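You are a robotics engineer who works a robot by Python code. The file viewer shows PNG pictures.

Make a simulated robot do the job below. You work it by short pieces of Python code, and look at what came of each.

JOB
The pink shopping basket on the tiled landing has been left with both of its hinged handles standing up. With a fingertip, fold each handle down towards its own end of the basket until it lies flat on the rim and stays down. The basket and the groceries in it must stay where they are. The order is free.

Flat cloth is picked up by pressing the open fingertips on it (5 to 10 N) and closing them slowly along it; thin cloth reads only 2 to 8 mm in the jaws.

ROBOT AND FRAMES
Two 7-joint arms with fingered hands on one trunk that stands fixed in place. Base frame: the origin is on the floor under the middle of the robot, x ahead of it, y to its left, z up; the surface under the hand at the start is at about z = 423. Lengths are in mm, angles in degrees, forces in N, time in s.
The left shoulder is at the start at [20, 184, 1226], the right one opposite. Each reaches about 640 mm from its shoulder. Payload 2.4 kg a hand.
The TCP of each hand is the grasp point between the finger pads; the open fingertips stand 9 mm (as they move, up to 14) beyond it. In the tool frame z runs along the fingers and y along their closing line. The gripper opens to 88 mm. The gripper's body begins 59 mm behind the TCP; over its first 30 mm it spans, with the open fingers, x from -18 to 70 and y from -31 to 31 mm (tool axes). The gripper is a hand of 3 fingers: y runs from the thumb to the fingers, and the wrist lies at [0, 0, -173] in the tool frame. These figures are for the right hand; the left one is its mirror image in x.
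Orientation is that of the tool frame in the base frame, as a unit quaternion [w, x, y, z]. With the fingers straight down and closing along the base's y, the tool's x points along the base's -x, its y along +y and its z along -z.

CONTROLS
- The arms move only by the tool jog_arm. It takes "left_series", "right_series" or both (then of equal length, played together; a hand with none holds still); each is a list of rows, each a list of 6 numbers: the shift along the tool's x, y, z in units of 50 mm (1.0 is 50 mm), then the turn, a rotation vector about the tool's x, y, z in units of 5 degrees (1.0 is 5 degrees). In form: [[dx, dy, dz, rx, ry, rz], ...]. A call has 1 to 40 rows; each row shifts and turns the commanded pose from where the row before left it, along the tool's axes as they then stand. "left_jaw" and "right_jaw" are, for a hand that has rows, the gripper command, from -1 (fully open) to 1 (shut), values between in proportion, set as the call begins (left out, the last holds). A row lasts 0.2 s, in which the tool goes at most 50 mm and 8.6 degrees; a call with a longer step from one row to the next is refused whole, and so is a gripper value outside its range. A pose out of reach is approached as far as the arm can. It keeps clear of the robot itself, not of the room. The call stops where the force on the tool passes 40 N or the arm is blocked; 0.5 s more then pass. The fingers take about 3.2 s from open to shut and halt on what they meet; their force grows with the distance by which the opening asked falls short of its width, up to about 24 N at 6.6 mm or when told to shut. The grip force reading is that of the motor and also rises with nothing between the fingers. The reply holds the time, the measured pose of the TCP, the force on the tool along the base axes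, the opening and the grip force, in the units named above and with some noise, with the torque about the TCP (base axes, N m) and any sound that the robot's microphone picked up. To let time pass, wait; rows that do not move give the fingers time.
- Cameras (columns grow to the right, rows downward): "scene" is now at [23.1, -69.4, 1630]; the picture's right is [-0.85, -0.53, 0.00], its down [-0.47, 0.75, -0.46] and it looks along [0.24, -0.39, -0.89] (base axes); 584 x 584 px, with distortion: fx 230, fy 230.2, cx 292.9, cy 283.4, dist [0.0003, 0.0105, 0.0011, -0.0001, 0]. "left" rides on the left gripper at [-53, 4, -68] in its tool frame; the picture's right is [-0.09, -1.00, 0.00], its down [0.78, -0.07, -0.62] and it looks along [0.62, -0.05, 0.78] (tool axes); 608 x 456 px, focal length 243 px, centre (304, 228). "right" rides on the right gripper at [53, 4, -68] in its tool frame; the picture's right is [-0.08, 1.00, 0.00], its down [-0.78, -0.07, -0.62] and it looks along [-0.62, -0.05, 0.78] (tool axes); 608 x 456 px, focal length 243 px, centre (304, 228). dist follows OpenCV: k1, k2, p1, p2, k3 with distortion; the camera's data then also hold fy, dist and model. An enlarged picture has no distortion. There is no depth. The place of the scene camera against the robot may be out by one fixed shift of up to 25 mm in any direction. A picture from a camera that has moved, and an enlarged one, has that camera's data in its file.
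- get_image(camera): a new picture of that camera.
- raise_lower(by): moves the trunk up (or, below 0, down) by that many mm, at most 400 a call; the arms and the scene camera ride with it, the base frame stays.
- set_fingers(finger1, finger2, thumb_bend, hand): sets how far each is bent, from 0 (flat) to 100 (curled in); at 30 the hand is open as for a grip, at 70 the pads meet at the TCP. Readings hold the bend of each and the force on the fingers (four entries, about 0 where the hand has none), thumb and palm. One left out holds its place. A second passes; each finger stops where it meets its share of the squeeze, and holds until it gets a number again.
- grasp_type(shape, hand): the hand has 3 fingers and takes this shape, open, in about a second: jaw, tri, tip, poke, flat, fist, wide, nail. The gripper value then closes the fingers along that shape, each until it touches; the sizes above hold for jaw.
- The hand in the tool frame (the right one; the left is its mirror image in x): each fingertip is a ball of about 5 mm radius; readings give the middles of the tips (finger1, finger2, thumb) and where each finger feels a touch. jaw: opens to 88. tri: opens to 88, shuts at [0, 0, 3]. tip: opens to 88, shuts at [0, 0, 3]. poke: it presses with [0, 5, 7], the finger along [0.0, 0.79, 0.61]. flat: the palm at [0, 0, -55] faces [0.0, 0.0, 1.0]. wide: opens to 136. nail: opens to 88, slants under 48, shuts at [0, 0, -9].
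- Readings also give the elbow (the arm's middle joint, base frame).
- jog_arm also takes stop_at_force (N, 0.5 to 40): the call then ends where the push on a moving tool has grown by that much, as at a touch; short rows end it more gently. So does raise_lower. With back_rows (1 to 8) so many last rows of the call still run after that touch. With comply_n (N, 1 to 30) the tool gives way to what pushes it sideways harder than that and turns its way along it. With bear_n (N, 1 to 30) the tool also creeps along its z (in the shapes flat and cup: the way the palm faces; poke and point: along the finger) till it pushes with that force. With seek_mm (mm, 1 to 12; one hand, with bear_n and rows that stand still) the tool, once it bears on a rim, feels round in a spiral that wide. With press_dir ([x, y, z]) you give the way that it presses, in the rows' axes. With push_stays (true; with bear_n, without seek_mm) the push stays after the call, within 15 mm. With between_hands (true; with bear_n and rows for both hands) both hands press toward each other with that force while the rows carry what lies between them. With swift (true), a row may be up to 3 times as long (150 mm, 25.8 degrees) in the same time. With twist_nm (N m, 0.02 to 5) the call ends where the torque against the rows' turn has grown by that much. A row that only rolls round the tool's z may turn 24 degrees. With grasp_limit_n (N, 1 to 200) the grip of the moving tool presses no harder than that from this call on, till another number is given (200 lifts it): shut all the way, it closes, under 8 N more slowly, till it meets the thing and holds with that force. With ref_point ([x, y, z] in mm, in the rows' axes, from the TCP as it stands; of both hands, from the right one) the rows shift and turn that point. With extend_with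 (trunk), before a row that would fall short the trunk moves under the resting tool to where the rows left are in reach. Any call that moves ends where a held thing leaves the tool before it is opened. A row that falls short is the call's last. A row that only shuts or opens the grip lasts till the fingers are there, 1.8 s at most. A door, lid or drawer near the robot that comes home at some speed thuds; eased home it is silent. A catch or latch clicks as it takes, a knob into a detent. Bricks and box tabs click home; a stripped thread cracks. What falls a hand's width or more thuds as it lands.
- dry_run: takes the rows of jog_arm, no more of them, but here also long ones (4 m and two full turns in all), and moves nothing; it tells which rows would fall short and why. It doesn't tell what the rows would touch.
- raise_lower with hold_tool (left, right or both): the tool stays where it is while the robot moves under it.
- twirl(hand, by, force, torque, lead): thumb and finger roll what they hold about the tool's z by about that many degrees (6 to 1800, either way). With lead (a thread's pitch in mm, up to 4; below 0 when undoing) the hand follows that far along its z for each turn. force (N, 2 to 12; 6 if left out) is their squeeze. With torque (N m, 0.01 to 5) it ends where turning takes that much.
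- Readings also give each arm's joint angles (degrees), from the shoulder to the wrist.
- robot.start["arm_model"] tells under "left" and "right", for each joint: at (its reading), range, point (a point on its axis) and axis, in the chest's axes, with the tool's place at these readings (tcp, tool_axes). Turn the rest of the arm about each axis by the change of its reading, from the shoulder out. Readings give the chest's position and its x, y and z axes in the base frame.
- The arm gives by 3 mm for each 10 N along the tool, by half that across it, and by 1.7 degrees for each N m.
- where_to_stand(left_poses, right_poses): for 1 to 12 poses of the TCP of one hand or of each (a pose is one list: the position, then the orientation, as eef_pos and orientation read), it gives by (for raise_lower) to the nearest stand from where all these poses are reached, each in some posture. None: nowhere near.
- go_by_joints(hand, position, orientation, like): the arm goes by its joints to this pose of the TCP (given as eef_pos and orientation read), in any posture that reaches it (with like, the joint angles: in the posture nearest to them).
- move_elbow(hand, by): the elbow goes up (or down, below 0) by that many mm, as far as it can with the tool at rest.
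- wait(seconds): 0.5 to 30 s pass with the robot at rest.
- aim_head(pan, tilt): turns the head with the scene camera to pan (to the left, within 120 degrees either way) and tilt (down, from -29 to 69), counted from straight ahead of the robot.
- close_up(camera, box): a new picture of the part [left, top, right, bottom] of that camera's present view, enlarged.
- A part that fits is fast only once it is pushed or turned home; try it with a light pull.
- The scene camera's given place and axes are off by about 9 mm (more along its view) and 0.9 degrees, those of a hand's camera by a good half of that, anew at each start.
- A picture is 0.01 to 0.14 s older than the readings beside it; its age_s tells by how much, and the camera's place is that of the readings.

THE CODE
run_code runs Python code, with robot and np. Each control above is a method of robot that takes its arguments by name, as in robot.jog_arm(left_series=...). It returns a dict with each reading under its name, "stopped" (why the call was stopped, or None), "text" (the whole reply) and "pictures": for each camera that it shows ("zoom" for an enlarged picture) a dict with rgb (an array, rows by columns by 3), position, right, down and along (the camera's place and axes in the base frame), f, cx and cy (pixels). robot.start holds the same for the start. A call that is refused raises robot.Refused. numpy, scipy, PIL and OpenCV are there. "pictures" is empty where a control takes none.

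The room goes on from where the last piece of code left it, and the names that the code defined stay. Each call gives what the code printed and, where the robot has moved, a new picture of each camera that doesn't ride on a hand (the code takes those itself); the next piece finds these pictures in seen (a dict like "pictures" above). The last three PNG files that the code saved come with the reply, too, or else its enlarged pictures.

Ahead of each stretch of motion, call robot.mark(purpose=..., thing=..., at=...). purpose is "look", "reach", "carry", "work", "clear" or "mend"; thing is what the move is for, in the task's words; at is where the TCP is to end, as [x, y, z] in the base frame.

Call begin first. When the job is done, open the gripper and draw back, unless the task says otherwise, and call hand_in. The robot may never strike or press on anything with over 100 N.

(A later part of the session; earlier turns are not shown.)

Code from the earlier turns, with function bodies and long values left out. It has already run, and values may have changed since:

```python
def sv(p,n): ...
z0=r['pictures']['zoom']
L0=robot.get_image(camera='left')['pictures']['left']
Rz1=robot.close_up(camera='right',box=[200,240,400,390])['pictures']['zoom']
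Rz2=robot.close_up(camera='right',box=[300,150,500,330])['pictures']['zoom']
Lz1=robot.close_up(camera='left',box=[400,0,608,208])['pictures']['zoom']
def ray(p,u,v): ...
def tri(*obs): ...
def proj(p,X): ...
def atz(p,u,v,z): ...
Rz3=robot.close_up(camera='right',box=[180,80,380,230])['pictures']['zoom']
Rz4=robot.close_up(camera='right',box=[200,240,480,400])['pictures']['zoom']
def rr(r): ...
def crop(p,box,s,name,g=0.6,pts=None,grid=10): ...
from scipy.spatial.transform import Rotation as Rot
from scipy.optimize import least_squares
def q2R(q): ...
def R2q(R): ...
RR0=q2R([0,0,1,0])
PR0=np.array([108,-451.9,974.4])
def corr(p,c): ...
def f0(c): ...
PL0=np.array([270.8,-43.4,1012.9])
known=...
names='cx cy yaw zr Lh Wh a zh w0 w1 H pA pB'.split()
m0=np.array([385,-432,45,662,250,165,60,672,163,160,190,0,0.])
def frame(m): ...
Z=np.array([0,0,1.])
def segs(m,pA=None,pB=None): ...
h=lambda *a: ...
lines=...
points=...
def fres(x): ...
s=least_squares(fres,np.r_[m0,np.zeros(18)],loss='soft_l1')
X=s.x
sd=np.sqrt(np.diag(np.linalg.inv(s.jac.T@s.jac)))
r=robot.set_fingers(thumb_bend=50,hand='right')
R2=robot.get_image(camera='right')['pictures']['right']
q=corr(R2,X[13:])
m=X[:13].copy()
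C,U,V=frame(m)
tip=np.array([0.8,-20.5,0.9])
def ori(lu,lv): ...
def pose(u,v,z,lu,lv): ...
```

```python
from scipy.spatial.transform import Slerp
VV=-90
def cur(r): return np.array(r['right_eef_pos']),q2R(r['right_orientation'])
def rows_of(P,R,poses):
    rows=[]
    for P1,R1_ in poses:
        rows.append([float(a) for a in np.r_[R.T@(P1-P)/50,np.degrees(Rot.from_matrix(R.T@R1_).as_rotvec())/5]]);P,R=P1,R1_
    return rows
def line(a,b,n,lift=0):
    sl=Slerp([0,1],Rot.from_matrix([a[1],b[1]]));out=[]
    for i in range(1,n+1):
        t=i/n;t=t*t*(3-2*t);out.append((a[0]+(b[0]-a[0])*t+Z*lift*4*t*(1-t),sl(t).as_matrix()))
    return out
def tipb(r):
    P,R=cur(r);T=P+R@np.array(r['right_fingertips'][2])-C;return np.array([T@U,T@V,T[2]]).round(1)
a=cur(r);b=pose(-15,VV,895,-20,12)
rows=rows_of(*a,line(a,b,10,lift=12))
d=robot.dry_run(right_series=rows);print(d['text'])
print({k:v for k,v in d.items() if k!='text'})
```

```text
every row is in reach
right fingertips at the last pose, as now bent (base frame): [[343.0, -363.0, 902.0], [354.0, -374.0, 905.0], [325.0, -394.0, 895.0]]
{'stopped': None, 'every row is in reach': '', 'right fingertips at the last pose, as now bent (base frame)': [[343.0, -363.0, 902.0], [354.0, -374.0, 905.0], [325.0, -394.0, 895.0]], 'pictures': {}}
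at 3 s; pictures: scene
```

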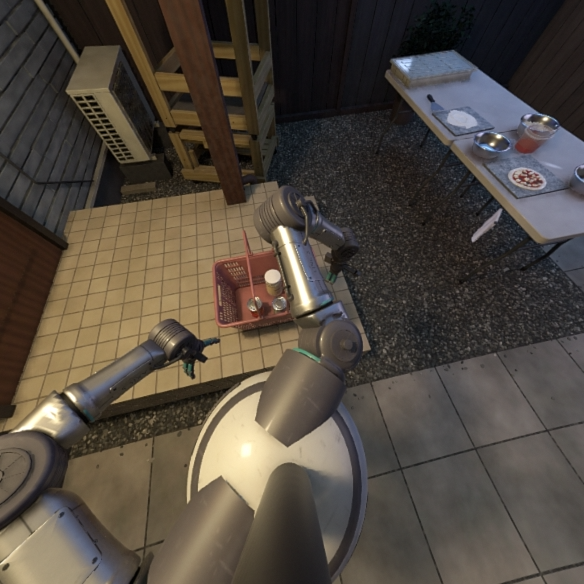

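```python
def shot(r,box=None):
    p=(robot.get_image(camera='right')['pictures']['right'] if box is None else robot.close_up(camera='right',box=box)['pictures']['zoom'])
    p['cam']='R';p['Rt']=cur(r)[1];return p
def overlay(p,name,pA=None,pB=None,s=2,x=None):
    x=X if x is None else x
    q=corr(p,x[13:31]);pts=[]
    for k,(a,b) in segs(x[:13],pA,pB).items():
        for t in np.linspace(0,1,25):
            P=a+(b-a)*t
            if (P-q['position'])@q['along']>10: pts.append(proj(q,P))
    crop(p,(0,0,p['rgb'].shape[1],p['rgb'].shape[0]),s,name,g=0.7,pts=pts,grid=40)
robot.mark(purpose='reach',thing='nearer basket handle',at=[float(v) for v in b[0]])
r=robot.jog_arm(right_series=rows);rr(r);print(tipb(r))
if r['stopped'] is None:
    r=robot.raise_lower(by=-300,hold_tool='right');rr(r);print(tipb(r))
R3=shot(r);overlay(R3,'a.png')
```

```text
t 5.9 stopped None
  right_eef_pos [340.1, -382.8, 889.0]
  right_orientation [0.031, 0.391, 0.898, -0.199]
  right_contact_force [-1.1, 0.1, 0.4]
  right_torque [-0.01, -0.01, 0.0]
  right_gripper_width 22.5
  right_gripper_force 0.1
  right_shape fingers
  right_bend [78.0, 78.0, 42.0]
  right_finger forces [0.1, 0.0, 0.0, 0.0, 0.0, 0.1]
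  right_fingertips [[8.3, 8.0, -19.2], [-8.2, 7.4, -18.8], [-0.3, -23.0, 0.1]]
  right_joint angles [80.0, -10.3, -59.3, 71.2, -114.1, 40.7, 89.5]
  right_elbow [251.3, -165.4, 1169.8]
  right joints allow a turn about the tool's z of [80.0, -280.0]
  chest position [-0.0, -0.7, 1225.2]
[-17.8 -88.  896.6]
t 10.8 stopped None
  right_eef_pos [340.9, -382.5, 889.6]
  right_orientation [0.03, 0.391, 0.898, -0.199]
  right_contact_force [-0.6, 0.3, 0.1]
  right_torque [0.01, 0.01, 0.02]
  right_gripper_width 22.5
  right_gripper_force 0.0
  right_shape fingers
  right_bend [78.0, 78.0, 42.0]
  right_finger forces [0.0, 0.1, 0.0, 0.1, 0.0, 0.1]
  right_fingertips [[8.3, 8.0, -19.2], [-8.2, 7.4, -18.8], [-0.3, -23.0, 0.1]]
  right_joint angles [119.2, -17.6, -76.1, 81.0, -134.8, 74.1, 79.3]
  right_elbow [229.3, -136.1, 1035.6]
  chest position [-0.5, 0.1, 925.9]
[-17.1 -87.6 897.3]
at 11 s; pictures: scene, a.png
```

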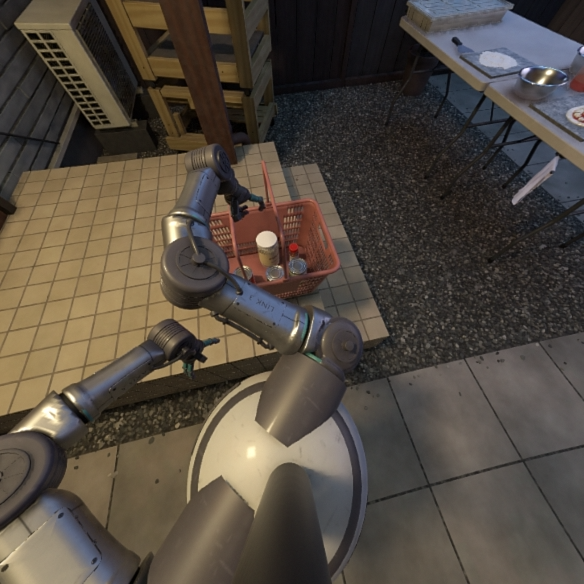

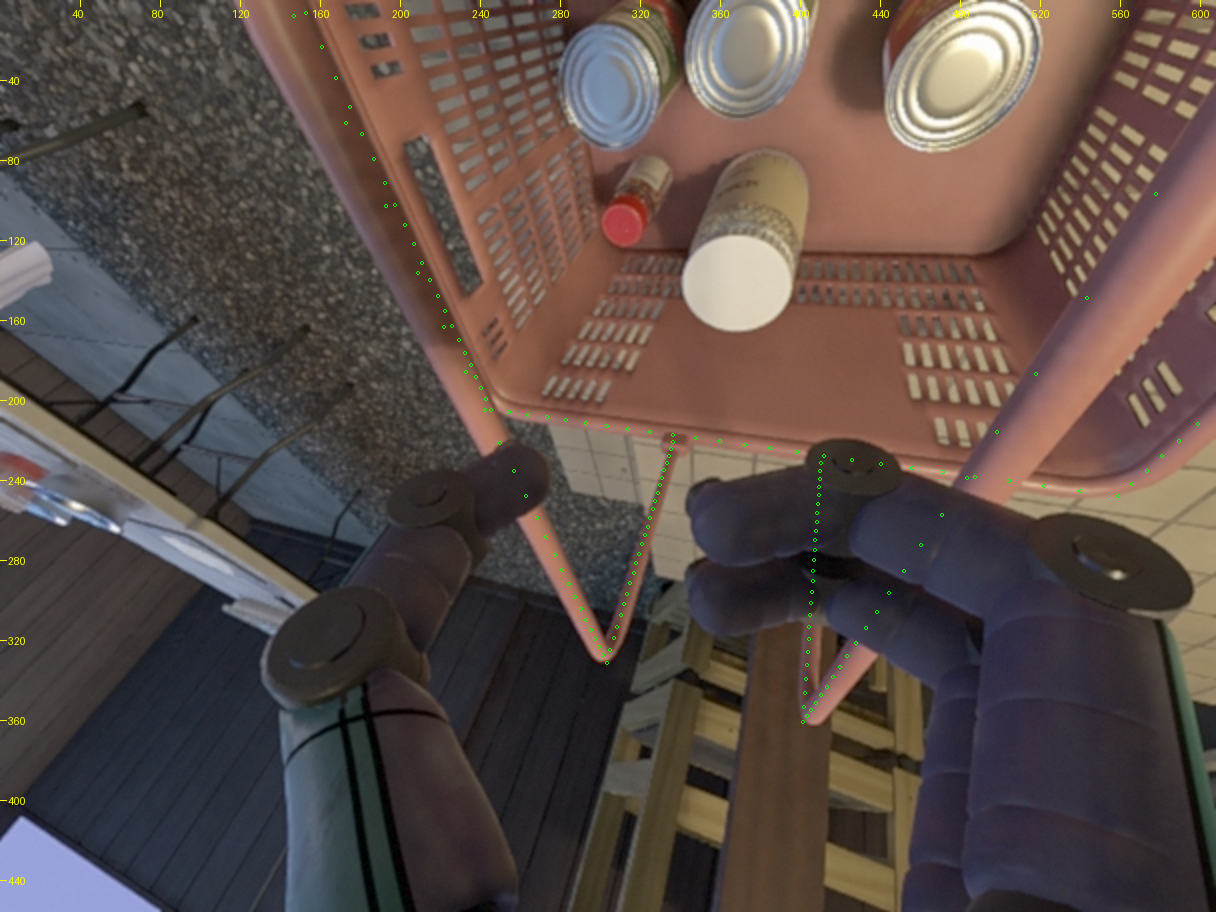

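```python
lines+=[(R3,'Bbar',h((290,10),(345,130),(425,295),(485,425),(560,570),(590,635))),(R3,'Abar',h((1200,190),(1100,328),(1000,462),(855,665),(830,700))),
 (R3,'Bf',h((672,455),(622,630))),(R3,'Af',h((814,640),(811,690))),(R3,'frim',h((560,417),(780,447),(1040,483))),(R3,'Arim',h((1180,447)))]
points+=[(R3,'Bf',(338,221))]
def refit():
    global X,m,C,U,V
    s=least_squares(fres,X,loss='soft_l1');X=s.x
    sd=np.sqrt(np.diag(np.linalg.inv(s.jac.T@s.jac)))
    print({n:(round(float(v),1),round(float(e),1)) for n,v,e in zip(names,X,sd)});print(X[13:].round(1));print(s.fun.round(1))
    m=X[:13].copy();C,U,V=frame(m)
refit()
z2=robot.close_up(camera='scene',box=[195,150,355,310])['pictures']['zoom'];z2['cam']='S';z2['Rt']=np.eye(3)
overlay(R3,'a.png');overlay(z2,'b.png')
R3z=shot(r,[300,190,400,265]);overlay(R3z,'c.png')
```

```text
{'cx': (401.2, 1.1), 'cy': (-444.2, 1.6), 'yaw': (45.4, 0.2), 'zr': (653.8, 1.9), 'Lh': (251.3, 1.2), 'Wh': (172.9, 0.8), 'a': (60.7, 0.5), 'zh': (662.3, 2.0), 'w0': (174.4, 0.8), 'w1': (173.6, 1.2), 'H': (195.4, 1.8), 'pA': (0.4, 0.3), 'pB': (-0.3, 0.3)}
[-0.4 -8.4  7.4 -0.1  0.  -0.5 -0.4 -1.2  6.9 -0.1  0.6  0.3 -6.3 -0.1
 -5.2 -0.4 -0.3  1.2]
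[-1.   0.3 -0.8 -1.4  0.6 -0.1  0.5  0.3  0.3 -0.4 -0.1 -0.2  0.3  0.3
  0.7  0.3 -0.5 -0.2 -1.6 -0.7 -1.3 -0.   0.5 -0.1 -0.1 -0.8  3.9  3.3
 -0.4  1.6  0.2  0.3 -0.1 -0.2  0.9 -1.2 -0.6 -1.1  1.1 -0.6  0.4  0.2
 -0.1  0.3 -1.3  0.6 -0.8  1.5 -0.4  0.3 -1.   0.7 -0.5  0.8 -0.1 -0.3
 -0.1  1.3  0.1  0.3  0.4  0.5 -0.  -0.2 -1.3 -0.4 -1.4 -0.   0.1 -0.2
  0.6  0.9 -0.1  2.5  0.2  0.2 -0.5 -0.6 -0.2 -0.  -0.6 -0.3 -0.1 -0.8
  0.7 -0.2 -0.5  0.3 -0.2 -0.1  0.2 -0.1 -0.7  0.7 -0.1 -0.5  0.3 -0.1
  0.2 -0.1  0.2  0.2 -0.1  0.3  0.1 -0.1  0.2 -0.1 -0.  -0.  -0.1 -1.7
  1.5 -0.2  0.  -1.1 -0.1 -0.2  1.4 -0.3  1.5  0.9 -0.4 -0.  -0.4 -0.6
 -0.4  1.8]
at 11 s; pictures: a.png, b.png, c.png
```

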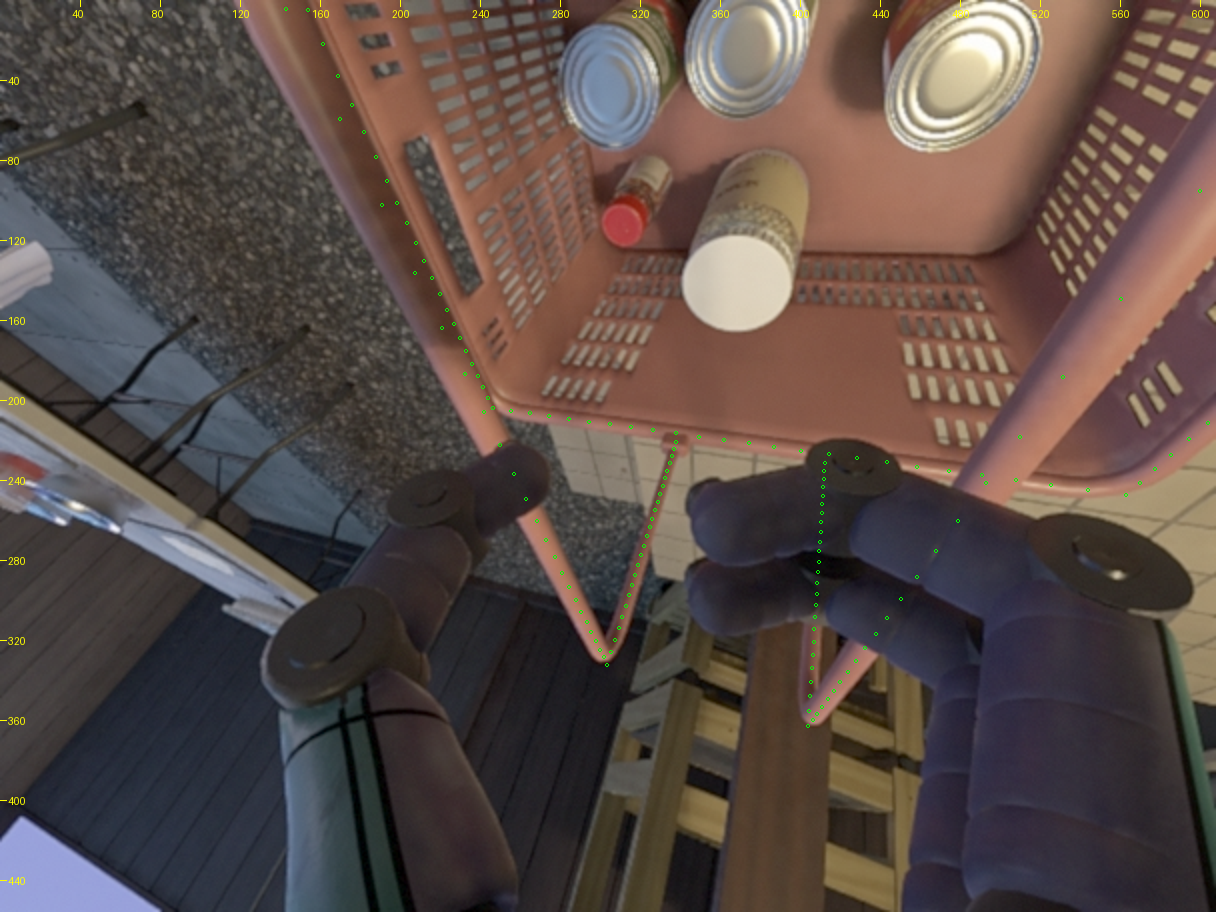

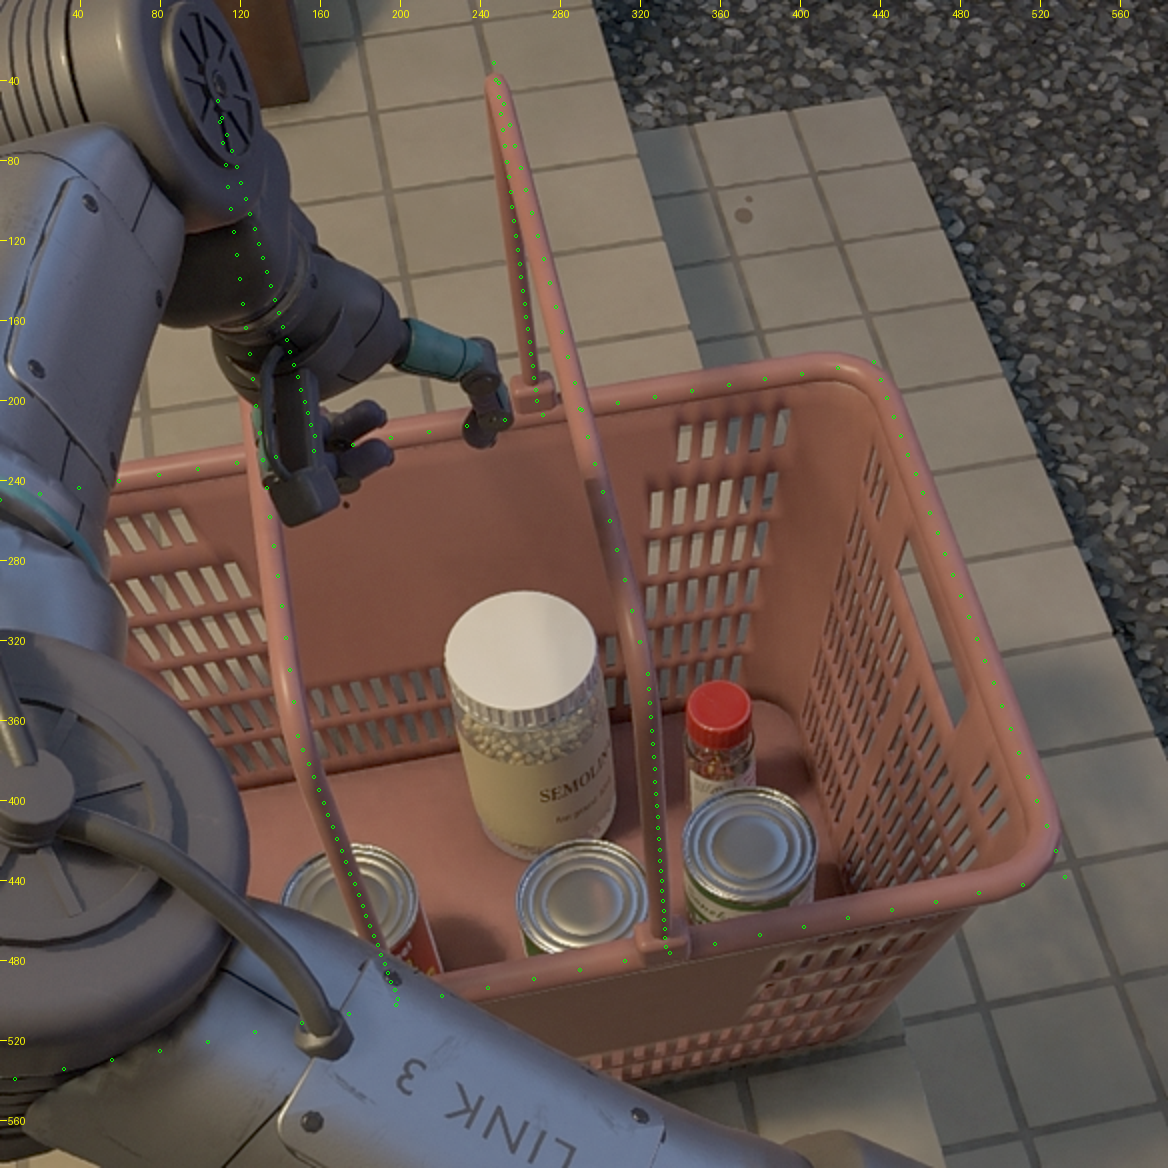

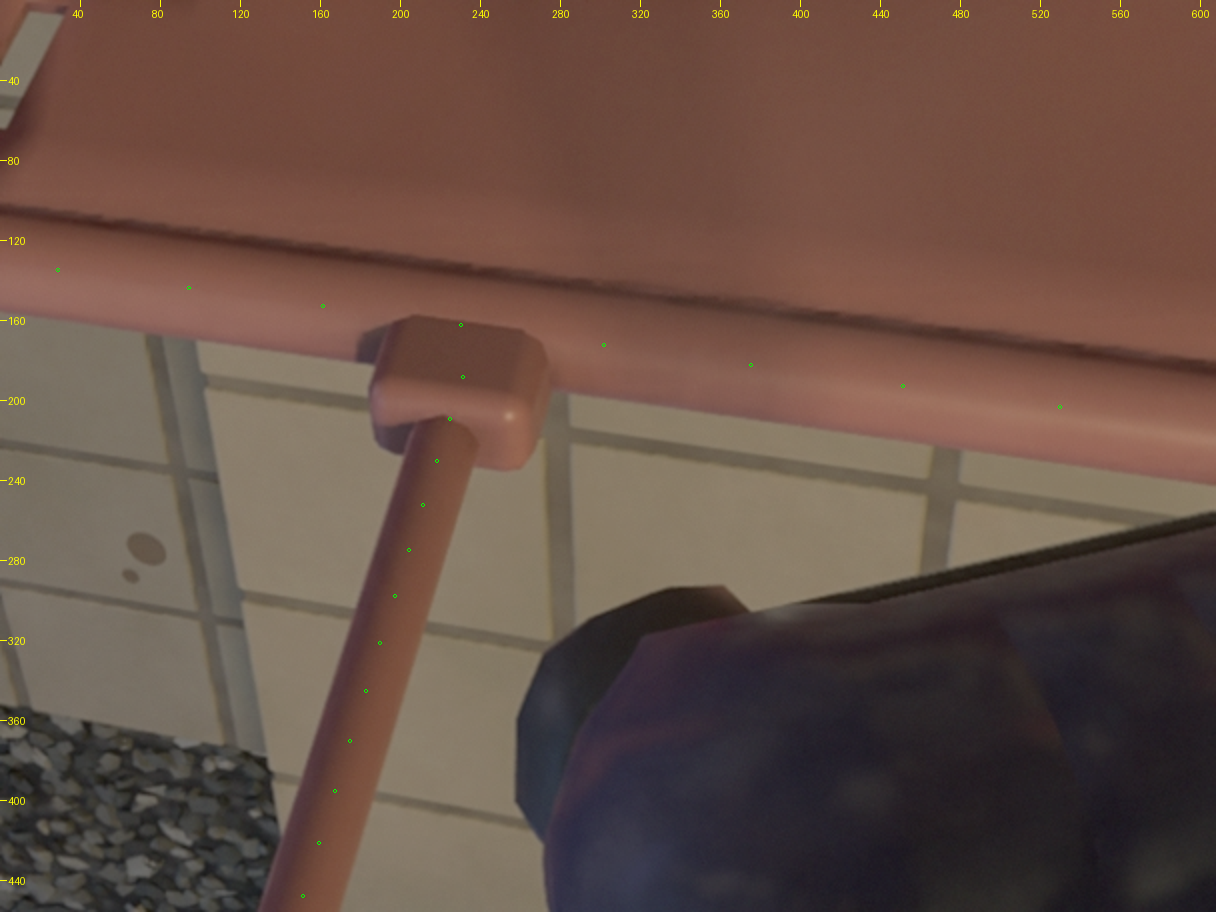

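```python
lines+=[(z2,'Bbar',h((520,190),(572,400),(615,570))),(z2,'Bn',h((650,760),(660,910))),(z2,'Bf',h((531,365))),(z2,'Abar',h((267,545),(283,650))),(z2,'An',h((325,810),(382,955))),
(z2,'frim',h((180,463),(420,425),(760,375))),(z2,'Brim',h((912,450),(1025,750))),(z2,'nrim',h((500,980),(950,893)))]
refit()
tip=np.array([0,-22.8,0.8]);ZH=m[3]+13;RH=m[7]+m[10]-ZH;AH=m[6];print(ZH,RH,m[4]-AH,tipb(r))
def poseB(ph,gap=0):
    lu=np.interp(ph,[0,20,90,100],[-20,-20,20,20]);al=np.radians(51+lu-ph);s_=8-5.5*(np.radians(31)-al)
    f=np.radians(ph);er=np.array([-np.sin(f),np.cos(f)]);et=np.array([-np.cos(f),-np.sin(f)])
    T=np.array([-AH,ZH])+er*(RH-(s_*np.cos(al)-11.5*np.sin(al)))-et*(s_*np.sin(al)+11.5*np.cos(al)+gap)
    return pose(T[0],VV,T[1],lu,12)
app=[pose(-21,VV,887,-20,12),pose(-25,VV,871,-20,12),pose(-32,VV,860,-20,12),poseB(0,7)]
arc=[poseB(p_) for p_ in np.arange(0,15.1,1.5)]
print(robot.dry_run(right_series=rows_of(*cur(r),app+[poseB(p_) for p_ in range(0,94,3)]))['text'])
robot.mark(purpose='reach',thing='nearer basket handle',at=[float(v) for v in app[-1][0]])
r=robot.jog_arm(right_series=rows_of(*cur(r),app));print(r['stopped'],r['right_contact_force'],tipb(r))
robot.mark(purpose='work',thing='nearer basket handle',at=[float(v) for v in poseB(90)[0]])
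r=robot.jog_arm(right_series=rows_of(*app[-1],arc),stop_at_force=6);rr(r);print(tipb(r),arc[-1][0].round(1))
R4=shot(r);overlay(R4,'a.png',pB=15)
def sshot(box):
    p=robot.close_up(camera='scene',box=box)['pictures']['zoom'];p['cam']='S';p['Rt']=np.eye(3);return p
z3=sshot([195,150,355,310]);overlay(z3,'b.png',pB=15)
```

```text
{'cx': (400.8, 1.1), 'cy': (-443.7, 1.5), 'yaw': (45.5, 0.2), 'zr': (655.4, 1.7), 'Lh': (250.8, 1.1), 'Wh': (172.5, 0.7), 'a': (60.3, 0.5), 'zh': (663.6, 1.9), 'w0': (173.8, 0.8), 'w1': (173.1, 1.1), 'H': (194.3, 1.7), 'pA': (0.4, 0.3), 'pB': (-0.5, 0.3)}
[ -0.7  -8.2   7.8  -0.1  -0.1  -0.5  -0.5  -1.    7.   -0.    0.7   0.3
 -10.9  -1.8 -14.3  -0.5  -0.7   1.4]
[-1.7  0.2 -0.6 -1.5  0.7 -0.1  0.3  0.3  0.3 -0.4 -0.1 -0.3  0.3  0.2
  0.4 -0.1 -1.  -0.6 -1.1 -0.3 -1.  -0.2 -0.2  0.   0.  -1.1  3.7  3.3
 -0.4  1.6  0.2  0.2 -0.1 -0.2  1.1 -1.2 -0.5 -0.5  1.6 -0.8  0.  -0.3
 -0.1  0.6 -0.8  1.3 -1.1  0.8 -0.1  0.4 -1.3  0.  -0.2  1.3 -0.2 -0.4
 -0.2  1.3  0.1  0.3  0.4  0.3 -0.2 -0.4 -1.5 -0.6 -1.7  0.1  0.2 -0.
  0.8  1.2  0.2  2.1  0.4  0.5 -0.6 -0.6 -0.3 -0.6  0.9  1.1  0.9 -0.4
  0.7  0.1  0.4 -0.7 -0.6 -0.9  1.5  1.3 -1.  -0.6 -0.6 -0.3 -0.3 -0.5
 -0.4 -0.1 -0.7  0.6 -0.2 -0.3  0.2 -0.1  0.2 -0.1  0.1 -0.6  0.8 -0.1
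 -0.4  0.4 -0.2  0.5 -0.2  0.4  0.2 -0.3  0.4  0.1 -0.1  0.1 -0.1 -0.1
  0.1 -0.1 -1.6  1.6 -0.3 -0.2 -1.3 -0.1 -0.2  1.4 -0.1  1.7  0.7 -0.8
 -0.1 -1.  -0.7 -0.9  1.9]
668.3712772936934 189.57641426652594 190.40708228398117 [-20.  -87.1 897.3]
every row is in reach
right fingertips at the last pose, as now bent (base frame): [[171.0, -528.0, 695.0], [183.0, -539.0, 698.0], [165.0, -554.0, 669.0]]
None [0.4, -0.2, 0.9] [-38.3 -90.1 856.7]
t 14.8 stopped None
  right_eef_pos [286.4, -435.4, 844.8]
  right_orientation [0.029, 0.388, 0.9, -0.197]
  right_contact_force [0.2, 0.0, -0.1]
  right_torque [0.0, 0.02, 0.03]
  right_gripper_width 22.5
  right_gripper_force 0.0
  right_shape fingers
  right_bend [78.0, 78.0, 42.0]
  right_finger forces [0.0, 0.0, 0.1, 0.0, 0.0, 0.1]
  right_fingertips [[8.3, 8.0, -19.2], [-8.2, 7.4, -18.8], [-0.3, -23.0, 0.1]]
  right_joint angles [118.8, -11.6, -74.2, 95.8, -129.8, 58.8, 63.7]
  right_elbow [234.9, -159.9, 1035.3]
  right joints allow a turn about the tool's z of [120.0, -260.0]
  chest position [-0.5, 0.1, 926.0]
[-95.9 -88.7 852.4] [ 285.4 -434.8  844.9]
at 15 s; pictures: scene, a.png, b.png
```

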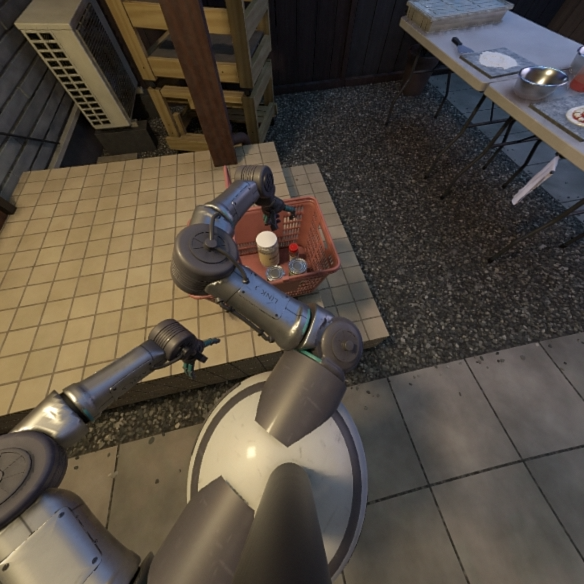

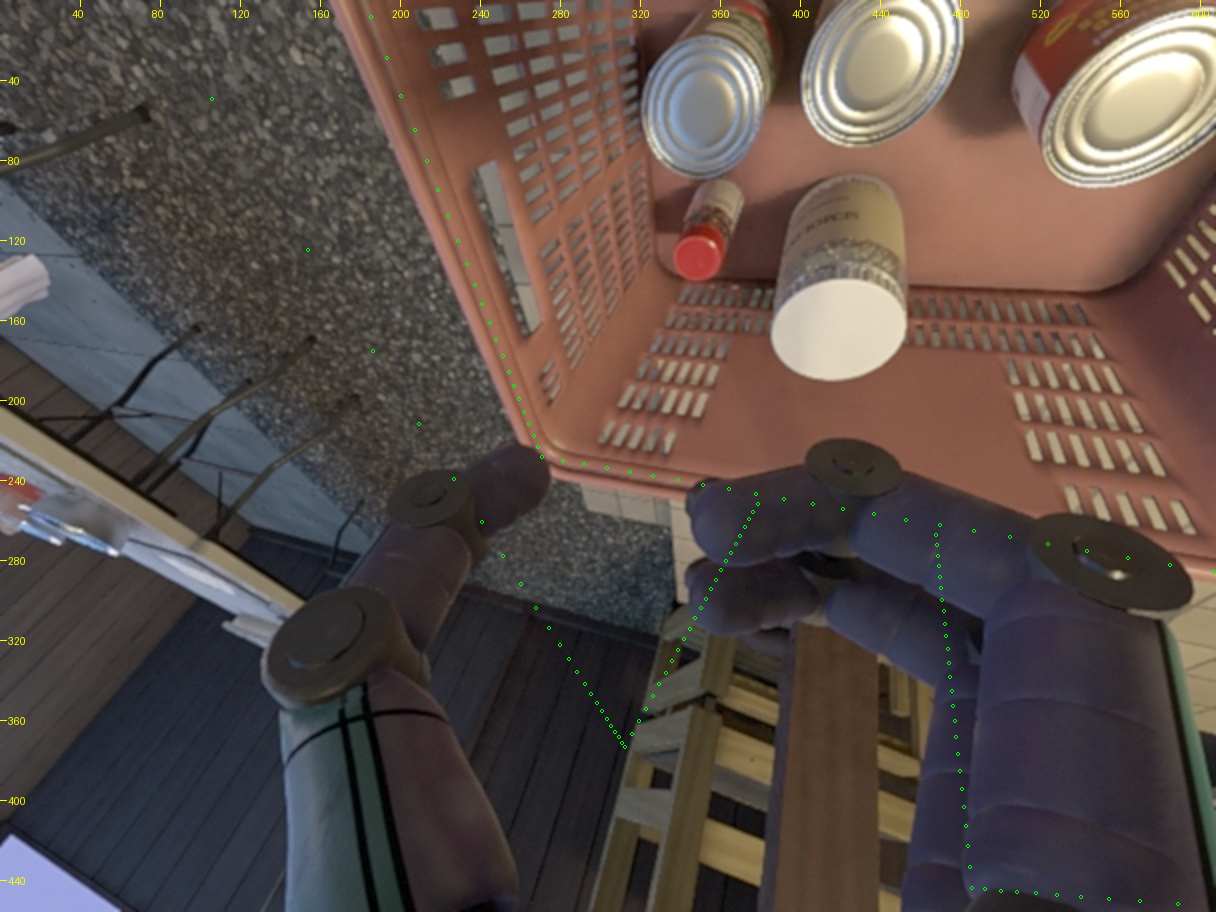

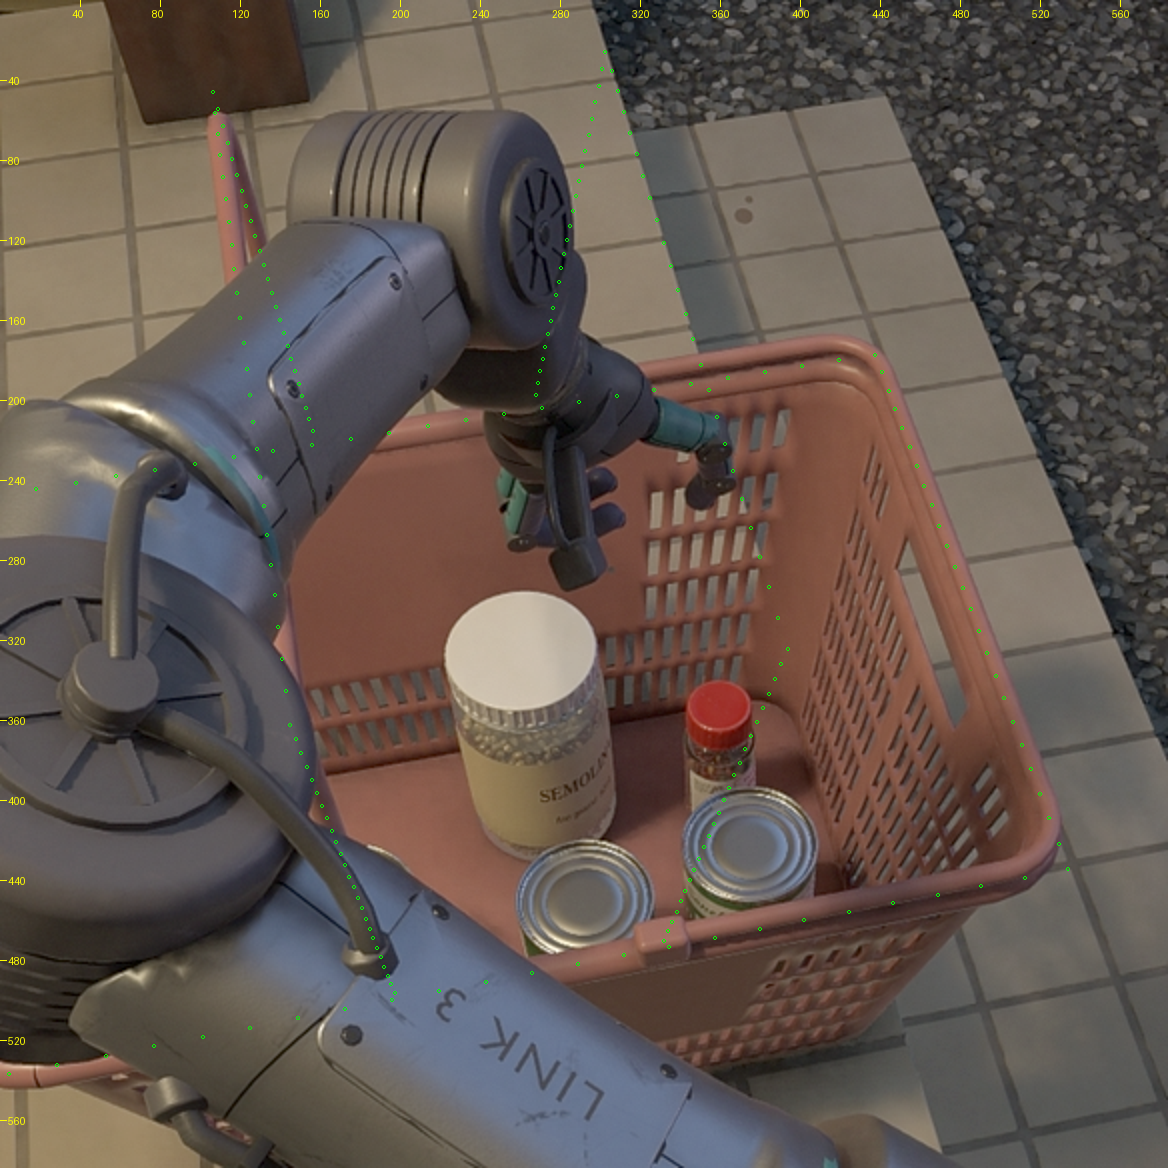

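```python
print([ (k,v) for k,v in r.items() if not k.startswith(('left','right')) and k not in('text','pictures')])
z4=sshot([255,185,355,295]);crop(z4,(0,0,584,584),2,'a.png',g=.7,grid=0)
R4z=shot(r,[220,150,370,262]);crop(R4z,(0,0,608,456),2,'b.png',g=.7,grid=0)
def poseA(ph,gap=0,lu=0,dr=-2):
    f=np.radians(ph);er=np.array([np.sin(f),np.cos(f)]);et=np.array([np.cos(f),-np.sin(f)])
    T=np.array([AH,ZH])+er*(RH+dr)-et*(11+gap)
    return pose(T[0],VV,T[1],lu,12)
```

```text
[('stopped', None), ('time', 14.8), ('trunk travel left (down, up)', [-139.0, 691.0]), ('chest position', [-0.5, 0.1, 926.0]), ('chest axes', [[1.0, 0.0, -0.0003], [0.0, 1.0, 0.0001], [0.0003, -0.0001, 1.0]]), ('head pan, tilt', [-58.2, 62.4])]
at 15 s; pictures: a.png, b.png
```

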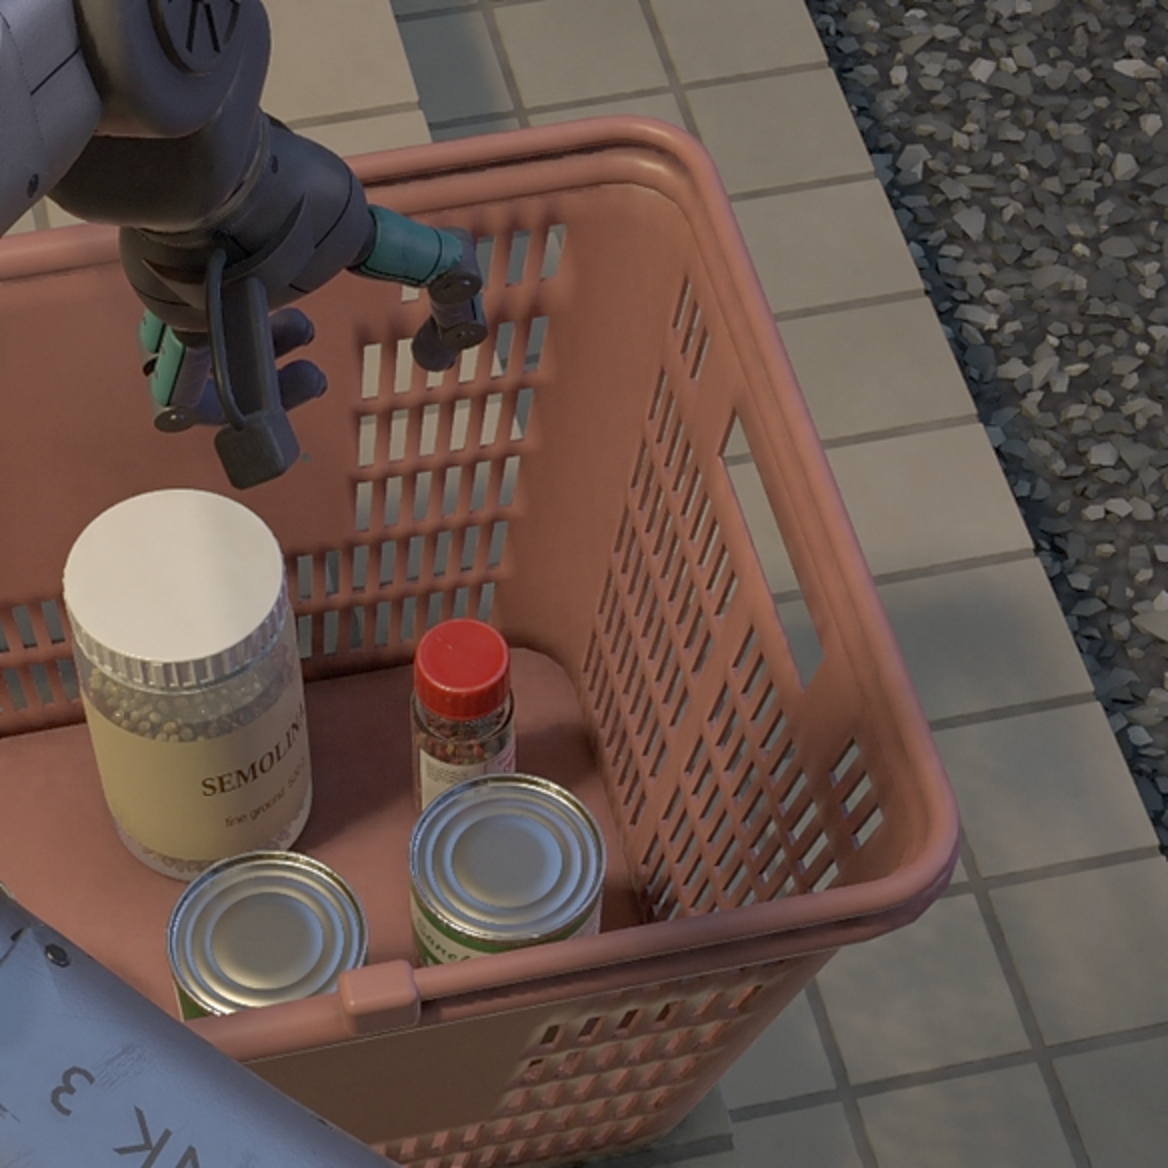

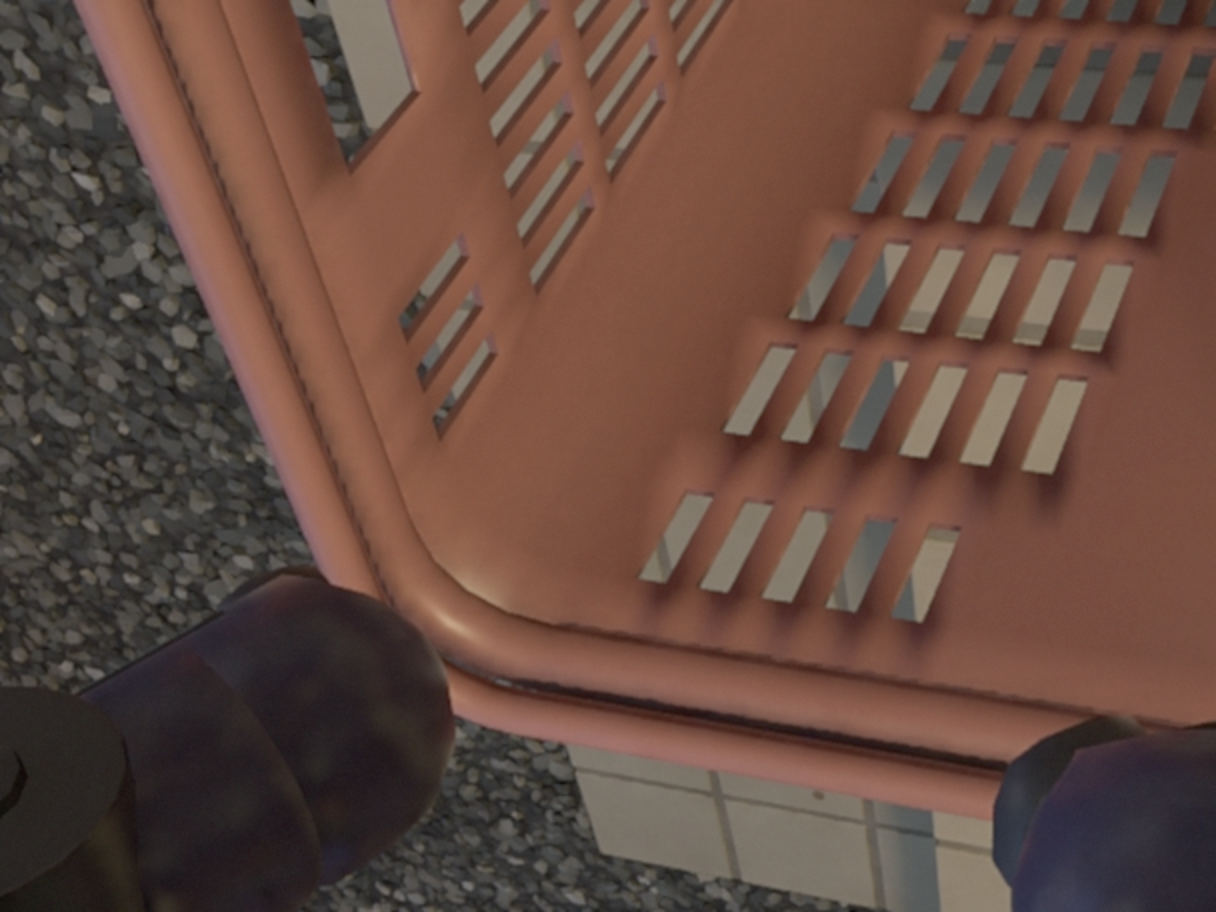

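```python
app=[pose(u_,VV,z_,l_,12) for u_,z_,l_ in[(-88,853,-15),(-70,854,-7.5),(-45,855,0),(-19,856,7),(6,857,12),(28,857,13)]]+[poseA(0,8,13,-1)]
arc=[poseA(p_,0,13,-1) for p_ in np.arange(0,15.1,1.5)]
d=robot.dry_run(right_series=rows_of(*cur(r),app+arc));print(d['text'])
if 'every row is in reach' in d['text']:
    robot.mark(purpose='reach',thing='farther basket handle',at=[float(v) for v in app[-1][0]])
    r=robot.jog_arm(right_series=rows_of(*cur(r),app));print(r['stopped'],r['right_contact_force'],tipb(r))
    R5=shot(r);overlay(R5,'c.png',pB=90)
    if r['stopped'] is None and abs(tipb(r)[2]-(ZH+RH-1))<3:
        robot.mark(purpose='work',thing='farther basket handle',at=[float(v) for v in arc[-1][0]])
        r=robot.jog_arm(right_series=rows_of(*app[-1],arc),stop_at_force=6);rr(r);print(tipb(r))
    R6=shot(r);overlay(R6,'a.png',pB=90,pA=90)
    z5=sshot([160,160,350,350]);crop(z5,(0,0,584,584),2,'b.png',g=.7,grid=0)
```

```text
every row is in reach
right fingertips at the last pose, as now bent (base frame): [[413.0, -282.0, 876.0], [425.0, -293.0, 880.0], [405.0, -310.0, 853.0]]
None [-0.1, -0.4, 0.5] [ 42.2 -91.8 856.7]
t 19.5 stopped None
  right_eef_pos [420.1, -293.7, 858.2]
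  right_orientation [0.139, 0.361, 0.92, 0.064]
  right_contact_force [0.4, -0.9, 0.5]
  right_torque [-0.01, -0.02, 0.0]
  right_gripper_width 22.5
  right_gripper_force 0.1
  right_shape fingers
  right_bend [78.0, 78.0, 42.0]
  right_finger forces [0.0, 0.0, 0.0, 0.0, 0.1, 0.0]
  right_fingertips [[8.3, 8.0, -19.2], [-8.2, 7.4, -18.8], [-0.3, -23.0, 0.1]]
  right_joint angles [126.4, -17.2, -58.3, 83.6, -111.7, 68.6, 76.0]
  right_elbow [217.9, -135.2, 1051.9]
  right joints allow a turn about the tool's z of [100.0, -270.0]
  chest position [-0.5, 0.1, 926.0]
[ 98.1 -89.9 853.2]
at 19 s; pictures: scene, c.png, a.png, b.png
```

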